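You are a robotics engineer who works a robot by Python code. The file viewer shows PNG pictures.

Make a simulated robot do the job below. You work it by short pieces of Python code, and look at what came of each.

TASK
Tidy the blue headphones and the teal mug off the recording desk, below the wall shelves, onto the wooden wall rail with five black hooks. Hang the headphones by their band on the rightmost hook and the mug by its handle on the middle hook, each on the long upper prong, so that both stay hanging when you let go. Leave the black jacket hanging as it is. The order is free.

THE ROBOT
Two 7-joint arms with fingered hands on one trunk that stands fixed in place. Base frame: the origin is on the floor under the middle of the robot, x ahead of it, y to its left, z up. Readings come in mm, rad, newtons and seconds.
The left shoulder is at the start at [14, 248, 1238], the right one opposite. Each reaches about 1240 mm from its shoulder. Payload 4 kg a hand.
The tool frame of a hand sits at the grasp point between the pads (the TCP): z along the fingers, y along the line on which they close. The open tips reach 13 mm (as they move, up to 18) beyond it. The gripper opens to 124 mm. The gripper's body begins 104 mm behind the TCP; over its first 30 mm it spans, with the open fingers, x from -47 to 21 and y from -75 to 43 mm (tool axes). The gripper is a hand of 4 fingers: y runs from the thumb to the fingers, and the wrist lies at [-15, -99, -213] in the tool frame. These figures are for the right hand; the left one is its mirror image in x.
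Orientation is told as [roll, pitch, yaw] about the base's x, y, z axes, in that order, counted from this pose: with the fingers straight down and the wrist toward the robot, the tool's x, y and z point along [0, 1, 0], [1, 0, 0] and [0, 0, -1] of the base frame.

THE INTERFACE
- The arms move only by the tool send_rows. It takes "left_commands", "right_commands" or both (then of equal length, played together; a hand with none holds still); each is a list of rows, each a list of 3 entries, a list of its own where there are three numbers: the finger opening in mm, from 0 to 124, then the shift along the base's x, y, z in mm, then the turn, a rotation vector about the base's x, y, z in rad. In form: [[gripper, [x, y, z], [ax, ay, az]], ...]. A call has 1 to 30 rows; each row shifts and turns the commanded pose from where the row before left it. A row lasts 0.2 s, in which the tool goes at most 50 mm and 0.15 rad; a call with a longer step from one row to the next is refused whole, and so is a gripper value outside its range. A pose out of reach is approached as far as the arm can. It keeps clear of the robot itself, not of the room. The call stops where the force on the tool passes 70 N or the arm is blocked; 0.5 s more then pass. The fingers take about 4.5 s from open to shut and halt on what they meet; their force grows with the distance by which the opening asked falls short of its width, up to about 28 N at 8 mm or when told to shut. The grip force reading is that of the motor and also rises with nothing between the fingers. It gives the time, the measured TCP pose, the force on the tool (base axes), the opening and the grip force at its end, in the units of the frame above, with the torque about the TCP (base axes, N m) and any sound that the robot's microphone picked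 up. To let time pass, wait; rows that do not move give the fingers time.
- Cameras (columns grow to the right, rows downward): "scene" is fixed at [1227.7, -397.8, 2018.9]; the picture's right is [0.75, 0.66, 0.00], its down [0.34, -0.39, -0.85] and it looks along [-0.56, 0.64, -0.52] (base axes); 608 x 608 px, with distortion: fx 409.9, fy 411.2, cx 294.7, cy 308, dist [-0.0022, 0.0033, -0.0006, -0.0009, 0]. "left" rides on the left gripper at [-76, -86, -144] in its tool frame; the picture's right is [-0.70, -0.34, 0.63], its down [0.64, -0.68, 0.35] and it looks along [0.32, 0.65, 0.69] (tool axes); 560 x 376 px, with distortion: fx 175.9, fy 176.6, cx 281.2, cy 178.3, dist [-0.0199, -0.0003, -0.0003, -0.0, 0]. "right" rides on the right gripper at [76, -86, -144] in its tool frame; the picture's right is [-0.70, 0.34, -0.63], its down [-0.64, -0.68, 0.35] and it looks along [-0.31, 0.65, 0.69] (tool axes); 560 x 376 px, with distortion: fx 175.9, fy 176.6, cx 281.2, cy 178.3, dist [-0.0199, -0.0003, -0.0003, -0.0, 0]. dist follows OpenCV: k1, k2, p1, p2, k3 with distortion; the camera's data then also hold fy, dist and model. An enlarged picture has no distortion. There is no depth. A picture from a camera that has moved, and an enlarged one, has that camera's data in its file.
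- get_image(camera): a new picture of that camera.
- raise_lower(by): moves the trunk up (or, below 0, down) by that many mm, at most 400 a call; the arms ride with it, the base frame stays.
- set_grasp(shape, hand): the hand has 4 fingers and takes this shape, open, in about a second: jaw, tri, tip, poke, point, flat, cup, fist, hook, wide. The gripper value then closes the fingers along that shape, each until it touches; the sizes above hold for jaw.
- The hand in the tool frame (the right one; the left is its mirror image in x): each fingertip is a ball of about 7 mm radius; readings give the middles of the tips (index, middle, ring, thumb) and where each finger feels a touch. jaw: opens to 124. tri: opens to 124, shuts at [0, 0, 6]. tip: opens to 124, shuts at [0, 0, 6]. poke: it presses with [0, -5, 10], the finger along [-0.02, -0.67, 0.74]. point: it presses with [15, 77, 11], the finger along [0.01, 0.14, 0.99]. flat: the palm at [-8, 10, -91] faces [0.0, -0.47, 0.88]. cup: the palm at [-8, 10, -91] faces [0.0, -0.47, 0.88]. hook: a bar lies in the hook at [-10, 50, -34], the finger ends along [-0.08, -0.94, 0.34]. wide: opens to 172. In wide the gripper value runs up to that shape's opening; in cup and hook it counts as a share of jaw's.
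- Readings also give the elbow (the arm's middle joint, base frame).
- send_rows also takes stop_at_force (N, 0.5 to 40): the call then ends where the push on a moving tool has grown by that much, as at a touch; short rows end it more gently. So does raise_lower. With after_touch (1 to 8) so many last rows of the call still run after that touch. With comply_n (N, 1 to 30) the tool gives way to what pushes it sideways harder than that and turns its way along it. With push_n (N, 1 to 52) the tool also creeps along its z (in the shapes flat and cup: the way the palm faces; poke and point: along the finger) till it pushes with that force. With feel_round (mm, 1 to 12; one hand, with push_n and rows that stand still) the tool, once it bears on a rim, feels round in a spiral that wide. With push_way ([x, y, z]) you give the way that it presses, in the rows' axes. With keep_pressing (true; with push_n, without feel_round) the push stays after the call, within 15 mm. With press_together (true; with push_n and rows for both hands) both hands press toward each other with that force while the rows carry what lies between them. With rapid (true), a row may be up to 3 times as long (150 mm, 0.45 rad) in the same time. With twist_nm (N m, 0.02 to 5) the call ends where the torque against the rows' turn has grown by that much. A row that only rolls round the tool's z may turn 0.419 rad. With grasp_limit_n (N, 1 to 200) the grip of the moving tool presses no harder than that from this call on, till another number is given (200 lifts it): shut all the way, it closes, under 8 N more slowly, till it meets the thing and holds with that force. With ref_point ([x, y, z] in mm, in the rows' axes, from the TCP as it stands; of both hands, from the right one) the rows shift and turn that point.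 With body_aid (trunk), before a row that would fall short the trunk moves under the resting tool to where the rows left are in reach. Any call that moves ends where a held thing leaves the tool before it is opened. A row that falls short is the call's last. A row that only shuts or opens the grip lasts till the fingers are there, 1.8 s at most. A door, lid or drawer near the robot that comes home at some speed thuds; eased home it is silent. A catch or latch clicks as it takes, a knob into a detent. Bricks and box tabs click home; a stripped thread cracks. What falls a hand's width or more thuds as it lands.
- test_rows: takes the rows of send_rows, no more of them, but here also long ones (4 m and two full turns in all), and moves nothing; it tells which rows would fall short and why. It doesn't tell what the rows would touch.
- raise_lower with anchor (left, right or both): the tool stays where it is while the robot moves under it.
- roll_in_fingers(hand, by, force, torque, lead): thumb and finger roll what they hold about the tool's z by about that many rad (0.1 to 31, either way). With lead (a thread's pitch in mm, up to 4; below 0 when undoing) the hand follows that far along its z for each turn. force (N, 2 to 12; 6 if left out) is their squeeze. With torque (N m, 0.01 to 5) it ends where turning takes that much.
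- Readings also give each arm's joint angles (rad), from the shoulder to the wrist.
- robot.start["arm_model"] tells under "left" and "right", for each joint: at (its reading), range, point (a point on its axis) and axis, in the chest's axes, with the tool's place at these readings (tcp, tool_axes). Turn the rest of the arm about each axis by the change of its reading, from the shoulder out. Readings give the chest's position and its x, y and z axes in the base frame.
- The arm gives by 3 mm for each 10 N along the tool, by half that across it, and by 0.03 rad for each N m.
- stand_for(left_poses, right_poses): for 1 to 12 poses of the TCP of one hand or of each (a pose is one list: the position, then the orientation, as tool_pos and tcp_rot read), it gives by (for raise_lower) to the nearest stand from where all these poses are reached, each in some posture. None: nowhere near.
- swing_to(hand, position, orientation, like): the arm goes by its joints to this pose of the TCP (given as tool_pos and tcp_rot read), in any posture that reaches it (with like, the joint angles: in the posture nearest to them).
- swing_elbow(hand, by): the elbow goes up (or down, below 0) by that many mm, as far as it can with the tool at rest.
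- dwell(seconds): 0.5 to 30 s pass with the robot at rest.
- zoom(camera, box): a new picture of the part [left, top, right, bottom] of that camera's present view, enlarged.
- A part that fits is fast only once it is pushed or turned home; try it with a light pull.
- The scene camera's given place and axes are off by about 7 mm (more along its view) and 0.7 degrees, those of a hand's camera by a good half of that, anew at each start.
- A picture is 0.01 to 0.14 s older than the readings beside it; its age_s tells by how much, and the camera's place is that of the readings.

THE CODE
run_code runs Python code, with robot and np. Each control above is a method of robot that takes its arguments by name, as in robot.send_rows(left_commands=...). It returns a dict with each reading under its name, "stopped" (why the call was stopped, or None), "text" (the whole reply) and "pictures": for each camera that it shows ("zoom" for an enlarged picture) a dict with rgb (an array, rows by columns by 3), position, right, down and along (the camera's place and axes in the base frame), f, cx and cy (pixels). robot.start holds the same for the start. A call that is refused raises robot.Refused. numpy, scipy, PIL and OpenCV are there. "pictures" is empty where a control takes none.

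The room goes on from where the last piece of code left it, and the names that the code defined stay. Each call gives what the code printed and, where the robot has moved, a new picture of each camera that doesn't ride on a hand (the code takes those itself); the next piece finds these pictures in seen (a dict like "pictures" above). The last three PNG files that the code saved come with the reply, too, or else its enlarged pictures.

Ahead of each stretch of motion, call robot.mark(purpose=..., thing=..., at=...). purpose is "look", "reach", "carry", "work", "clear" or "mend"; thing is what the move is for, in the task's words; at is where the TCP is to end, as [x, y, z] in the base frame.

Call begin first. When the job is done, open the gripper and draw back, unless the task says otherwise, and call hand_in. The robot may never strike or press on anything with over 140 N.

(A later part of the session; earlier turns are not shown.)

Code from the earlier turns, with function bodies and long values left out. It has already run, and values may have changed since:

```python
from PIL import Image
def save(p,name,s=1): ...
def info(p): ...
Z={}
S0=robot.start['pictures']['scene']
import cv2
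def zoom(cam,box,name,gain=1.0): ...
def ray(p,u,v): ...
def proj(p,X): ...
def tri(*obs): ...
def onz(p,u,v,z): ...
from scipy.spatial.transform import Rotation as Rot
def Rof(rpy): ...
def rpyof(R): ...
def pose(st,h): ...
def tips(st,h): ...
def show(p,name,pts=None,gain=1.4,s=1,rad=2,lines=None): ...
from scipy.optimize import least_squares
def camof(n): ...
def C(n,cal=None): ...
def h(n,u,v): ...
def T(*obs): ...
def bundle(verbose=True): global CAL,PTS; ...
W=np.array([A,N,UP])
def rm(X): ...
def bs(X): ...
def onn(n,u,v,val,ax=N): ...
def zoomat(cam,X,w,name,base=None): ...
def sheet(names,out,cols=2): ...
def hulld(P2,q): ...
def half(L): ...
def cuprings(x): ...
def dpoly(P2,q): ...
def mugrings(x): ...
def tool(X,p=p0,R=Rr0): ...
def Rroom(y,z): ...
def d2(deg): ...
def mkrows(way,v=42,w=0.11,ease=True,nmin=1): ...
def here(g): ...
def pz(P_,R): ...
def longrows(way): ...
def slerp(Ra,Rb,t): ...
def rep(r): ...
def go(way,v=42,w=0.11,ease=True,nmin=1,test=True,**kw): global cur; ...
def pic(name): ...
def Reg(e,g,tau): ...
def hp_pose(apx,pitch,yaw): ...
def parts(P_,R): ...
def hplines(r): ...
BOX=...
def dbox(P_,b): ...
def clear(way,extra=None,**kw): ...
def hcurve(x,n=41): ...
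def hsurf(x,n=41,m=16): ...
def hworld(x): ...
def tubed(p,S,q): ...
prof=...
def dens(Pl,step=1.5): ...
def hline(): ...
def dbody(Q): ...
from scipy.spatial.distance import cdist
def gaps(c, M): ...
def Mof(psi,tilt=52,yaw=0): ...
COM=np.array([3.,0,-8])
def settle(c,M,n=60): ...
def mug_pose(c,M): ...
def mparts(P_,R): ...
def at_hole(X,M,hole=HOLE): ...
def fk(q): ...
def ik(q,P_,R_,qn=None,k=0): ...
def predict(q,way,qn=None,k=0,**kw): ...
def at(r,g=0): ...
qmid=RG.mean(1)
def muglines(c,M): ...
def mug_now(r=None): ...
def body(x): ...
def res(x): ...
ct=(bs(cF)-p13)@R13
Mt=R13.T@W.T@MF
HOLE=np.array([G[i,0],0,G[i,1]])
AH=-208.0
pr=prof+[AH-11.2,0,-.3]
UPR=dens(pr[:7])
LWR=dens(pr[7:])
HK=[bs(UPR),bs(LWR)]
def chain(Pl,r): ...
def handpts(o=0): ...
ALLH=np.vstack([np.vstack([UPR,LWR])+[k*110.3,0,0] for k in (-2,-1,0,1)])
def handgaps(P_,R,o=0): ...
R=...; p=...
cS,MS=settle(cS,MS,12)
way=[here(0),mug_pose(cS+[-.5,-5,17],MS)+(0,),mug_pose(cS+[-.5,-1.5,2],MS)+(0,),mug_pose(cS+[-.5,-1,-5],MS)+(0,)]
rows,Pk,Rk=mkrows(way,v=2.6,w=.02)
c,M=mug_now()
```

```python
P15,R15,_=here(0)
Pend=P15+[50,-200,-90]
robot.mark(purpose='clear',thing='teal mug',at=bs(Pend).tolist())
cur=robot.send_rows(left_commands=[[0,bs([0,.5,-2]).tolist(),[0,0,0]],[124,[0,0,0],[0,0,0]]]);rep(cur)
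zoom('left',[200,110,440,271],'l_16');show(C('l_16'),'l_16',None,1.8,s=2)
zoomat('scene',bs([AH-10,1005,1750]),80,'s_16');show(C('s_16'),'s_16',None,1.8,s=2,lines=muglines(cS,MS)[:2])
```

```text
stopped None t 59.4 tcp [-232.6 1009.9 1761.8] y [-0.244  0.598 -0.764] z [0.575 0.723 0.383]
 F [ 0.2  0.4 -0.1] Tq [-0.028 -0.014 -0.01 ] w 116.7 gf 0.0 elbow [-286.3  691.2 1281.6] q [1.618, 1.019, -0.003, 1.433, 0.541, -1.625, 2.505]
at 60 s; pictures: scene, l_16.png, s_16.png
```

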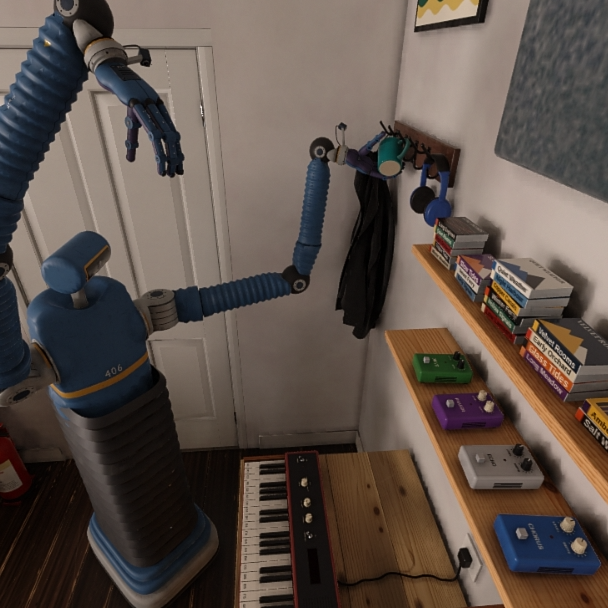

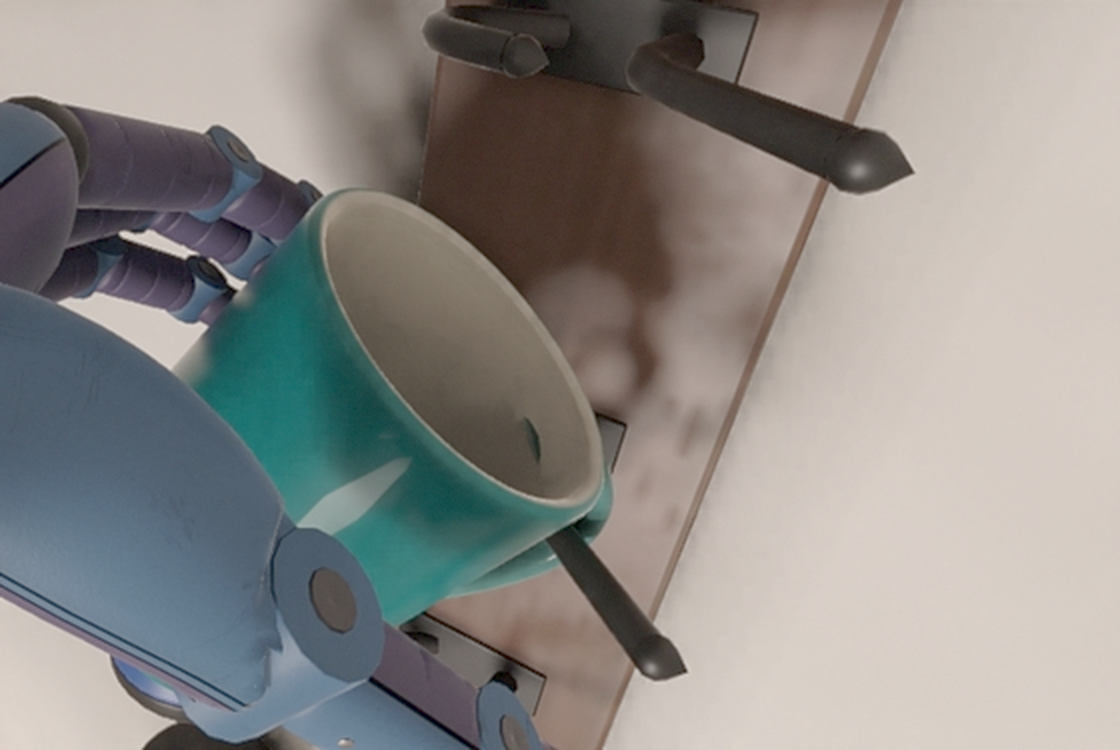

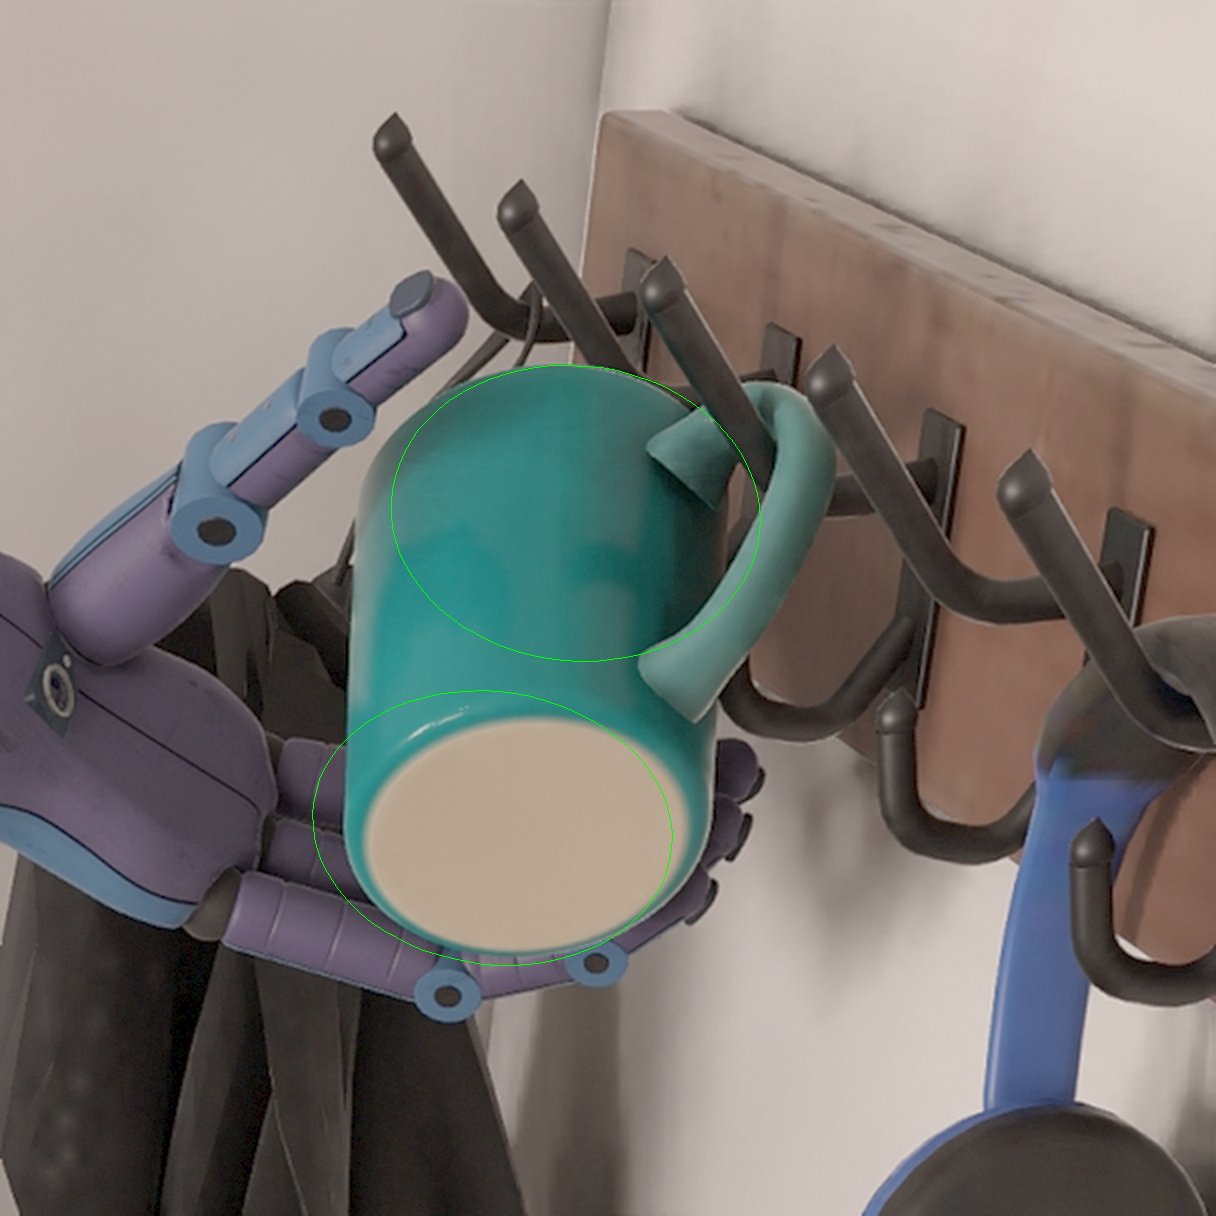

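```python
b16={'s_16':half([(560,364),(460,390),(385,450),(357,520),(347,720),(348,850),(420,935),(530,954),(650,912),(710,830),(722,620),(640,377)]),
'l_16':half([(175,368),(250,280),(315,205),(355,188),(430,218),(530,305),(595,410),(603,480),(520,548),(440,600)])}
B=body([40.1,38.8])
def res(x):
    c=cS+x[:3];M=Rot.from_rotvec(x[3:6]/50).as_matrix()@MS
    return np.concatenate([hulld(proj(C(n),bs(c+B@M.T)),q)/2.3 for n,q in b16.items()]+[(proj(C('s_16'),bs(c+M@[38,0,-37.5]))[0]-half([(665,693)])[0])/3,x/20])
sol=least_squares(res,np.zeros(6));cH=cS+sol.x[:3];MH=Rot.from_rotvec(sol.x[3:]/50).as_matrix()@MS;print(cH,MH,sol.fun.std(),gaps(cH,MH))
P16,R16,_=here(124)
def muggap(P_,R):
    return min((dbody((P_+S_[:,:3]@(W@R).T-cH)@MH)-S_[:,3]+2).min() for S_ in handpts(18).values())
best=[]
for da in (-.15,0,.15):
  for dz in (-.3,-.45,-.6,-.75,-.9):
    d=np.array([da,-.8,dz]);d/=np.linalg.norm(d)
    g=min(muggap(P16+s_*d,R16) for s_ in range(6,110,4));j=min(handgaps(P16+s_*d,R16,18)['palm'][2] for s_ in range(0,110,10));best.append((round(min(g,j),1),round(g,1),j,da,dz))
best.sort(reverse=True);print(muggap(P16,R16),best[:6])
d=np.array([best[0][3],-.8,best[0][4]]);d/=np.linalg.norm(d)
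Pend=P16+85*d+[60,-110,-40]
way=[here(124),(P16+85*d,R16,124),(Pend,R16,124)]
E,Q=predict(cur['left_joint angles'],way,qmid,.02,v=22);print(E.min(0),Q[-1])
rows,Pk,Rk=mkrows(way,v=22);gm=[round(muggap(p@W.T,R16),1) for p in Pk];print(gm)
if min(gm)>2 and E[:,0].min()>-420:
    robot.mark(purpose='clear',thing='teal mug',at=bs(Pend).tolist())
    go(way,v=22)
    pic('l_17');show(C('l_17'),'l_17',None,1.6,s=2)
    zoom('scene',[335,95,485,245],'s_17');show(C('s_17'),'s_17',None,1.7,s=2)
```

```text
[-229.227 1004.831 1741.514] [[ 0.568 -0.142 -0.81 ]
 [ 0.499  0.842  0.203]
 [ 0.654 -0.52   0.55 ]] 0.9271603290167745 [15.766  0.972  2.618 -2.963 21.95  26.363 28.183]
7.73300655606684 [(np.float64(8.2), np.float64(8.2), 12, -0.15, -0.9), (np.float64(8.0), np.float64(8.0), 14, 0, -0.9), (np.float64(7.8), np.float64(7.8), 14, 0.15, -0.9), (np.float64(7.7), np.float64(7.7), 12, -0.15, -0.75), (np.float64(7.5), np.float64(7.5), 14, 0, -0.75), (np.float64(7.1), np.float64(7.1), 14, 0.15, -0.75)]
[-292.5  690.1 1169.1] [ 1.264  0.893  0.35   1.987  0.487 -1.957  2.606]
[np.float64(7.7), np.float64(9.5), np.float64(14.2), np.float64(15.4), np.float64(19.9), np.float64(30.5), np.float64(45.2), np.float64(57.7), np.float64(64.9), np.float64(73.6), np.float64(83.6), np.float64(94.7), np.float64(102.5), np.float64(106.5)]
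13 rows
stopped None t 63.3 tcp [-181.8  842.3 1656.6] y [-0.25   0.598 -0.761] z [0.572 0.725 0.382]
 F [-0.1  0.  -0.3] Tq [-0.007 -0.021  0.02 ] w 116.7 gf 0.1 elbow [-300.2  684.3 1173.2] q [1.215, 1.018, 0.295, 1.997, 0.606, -1.901, 2.738]
at 64 s; pictures: scene, l_17.png, s_17.png
```

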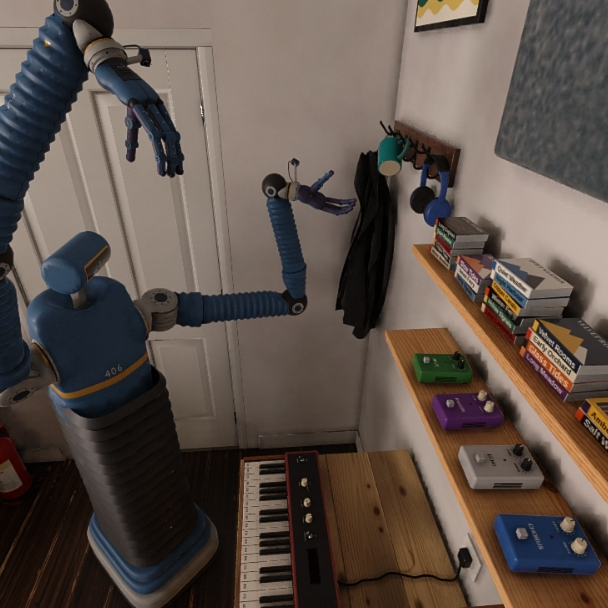

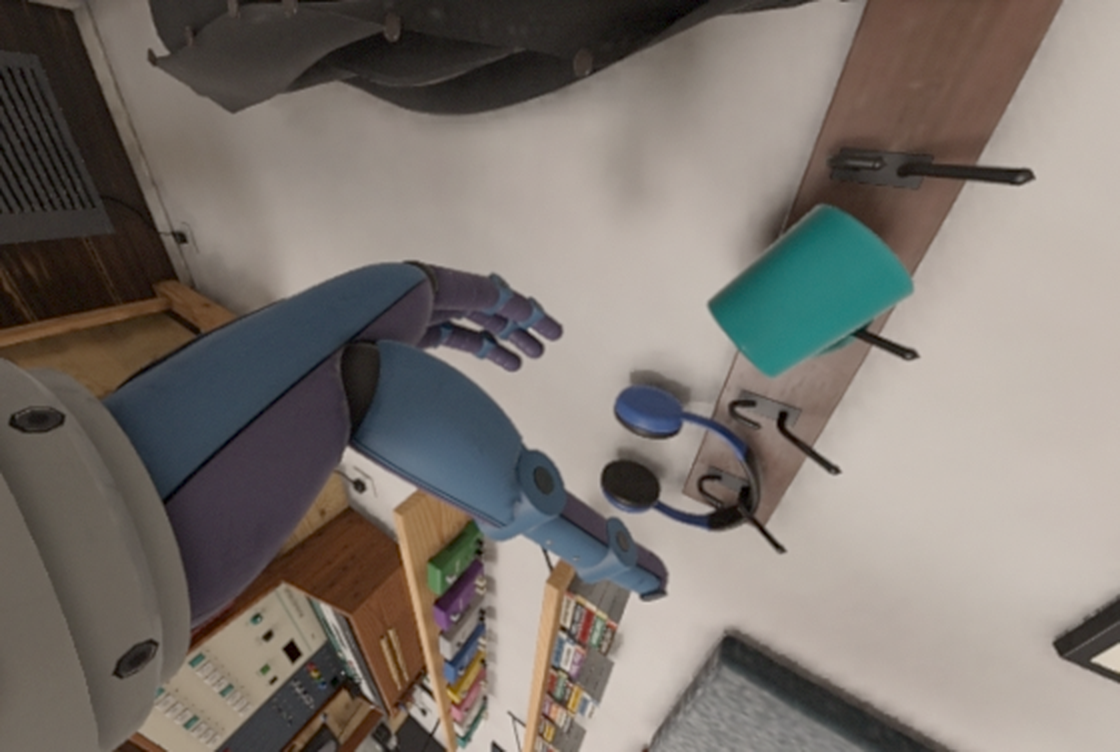

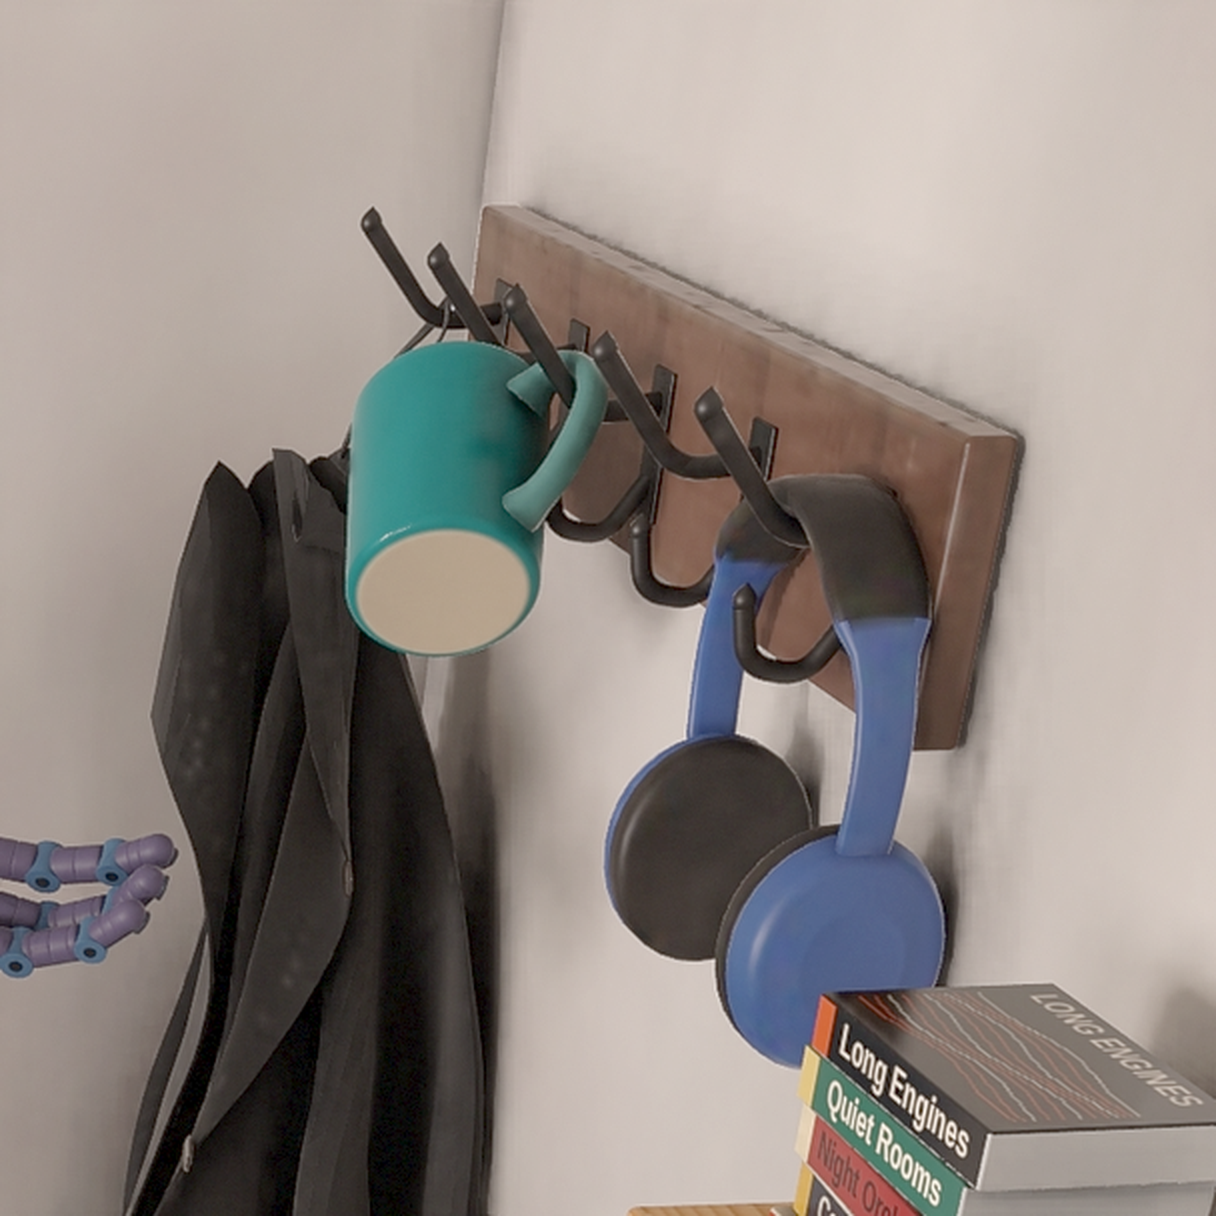

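```python
cur=robot.dwell(seconds=2);rep(cur)
zoom('scene',[335,95,485,245],'s_18');show(C('s_18'),'s_18',None,1.7,lines=muglines(cH,MH)[:2])
pic('s_end')
D=np.abs(cv2.GaussianBlur(Z['s_end']['rgb'].astype(float),(3,3),0)-cv2.GaussianBlur(S0['rgb'].astype(float),(3,3),0)).max(2)
Image.fromarray((D*5).clip(0,255).astype(np.uint8)).save('diff.png')
print((np.abs(Z['s_18']['rgb'].astype(float)-Z['s_17']['rgb']).max(2)>30).sum())
```

```text
stopped None t 67.9 tcp [-182.   842.6 1656.6] y [-0.25   0.598 -0.761] z [0.572 0.725 0.382]
 F [-0.6  0.1  0.1] Tq [0.014 0.014 0.   ] w 116.7 gf 0.1 elbow [-297.5  685.3 1174.2] q [1.216, 1.018, 0.295, 1.997, 0.606, -1.901, 2.737]
0
at 69 s; pictures: scene, s_18.png, diff.png
```

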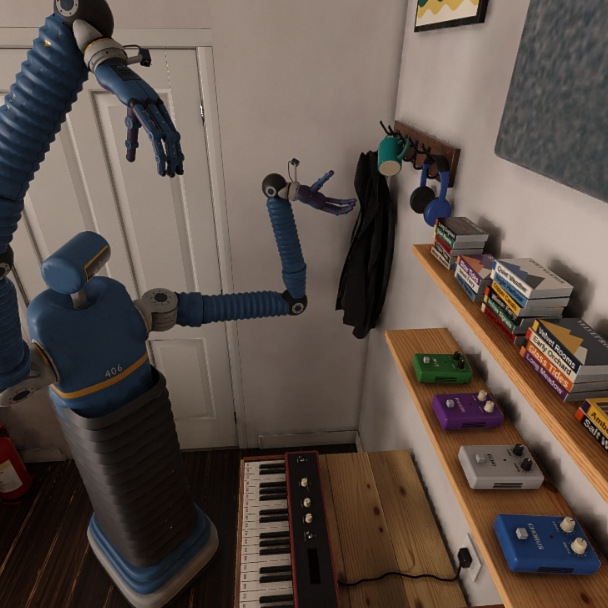

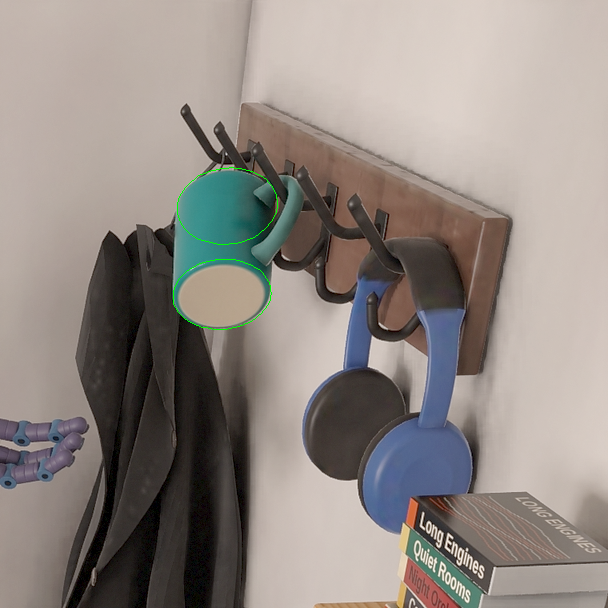

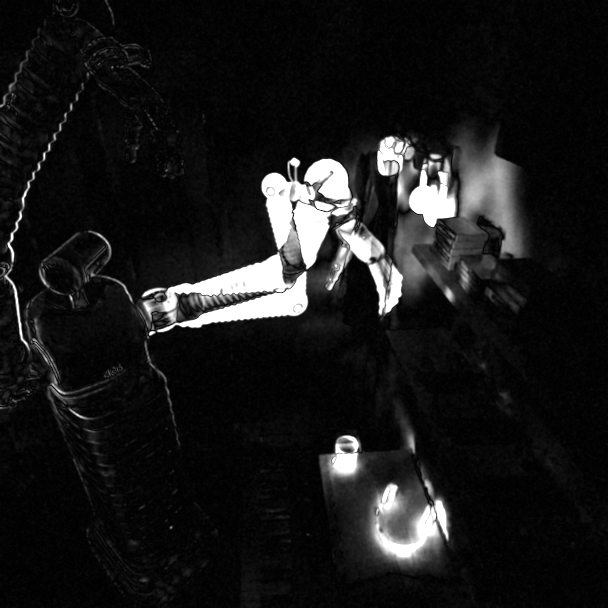

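Request:
hand_in()

```text
Handed in.
```

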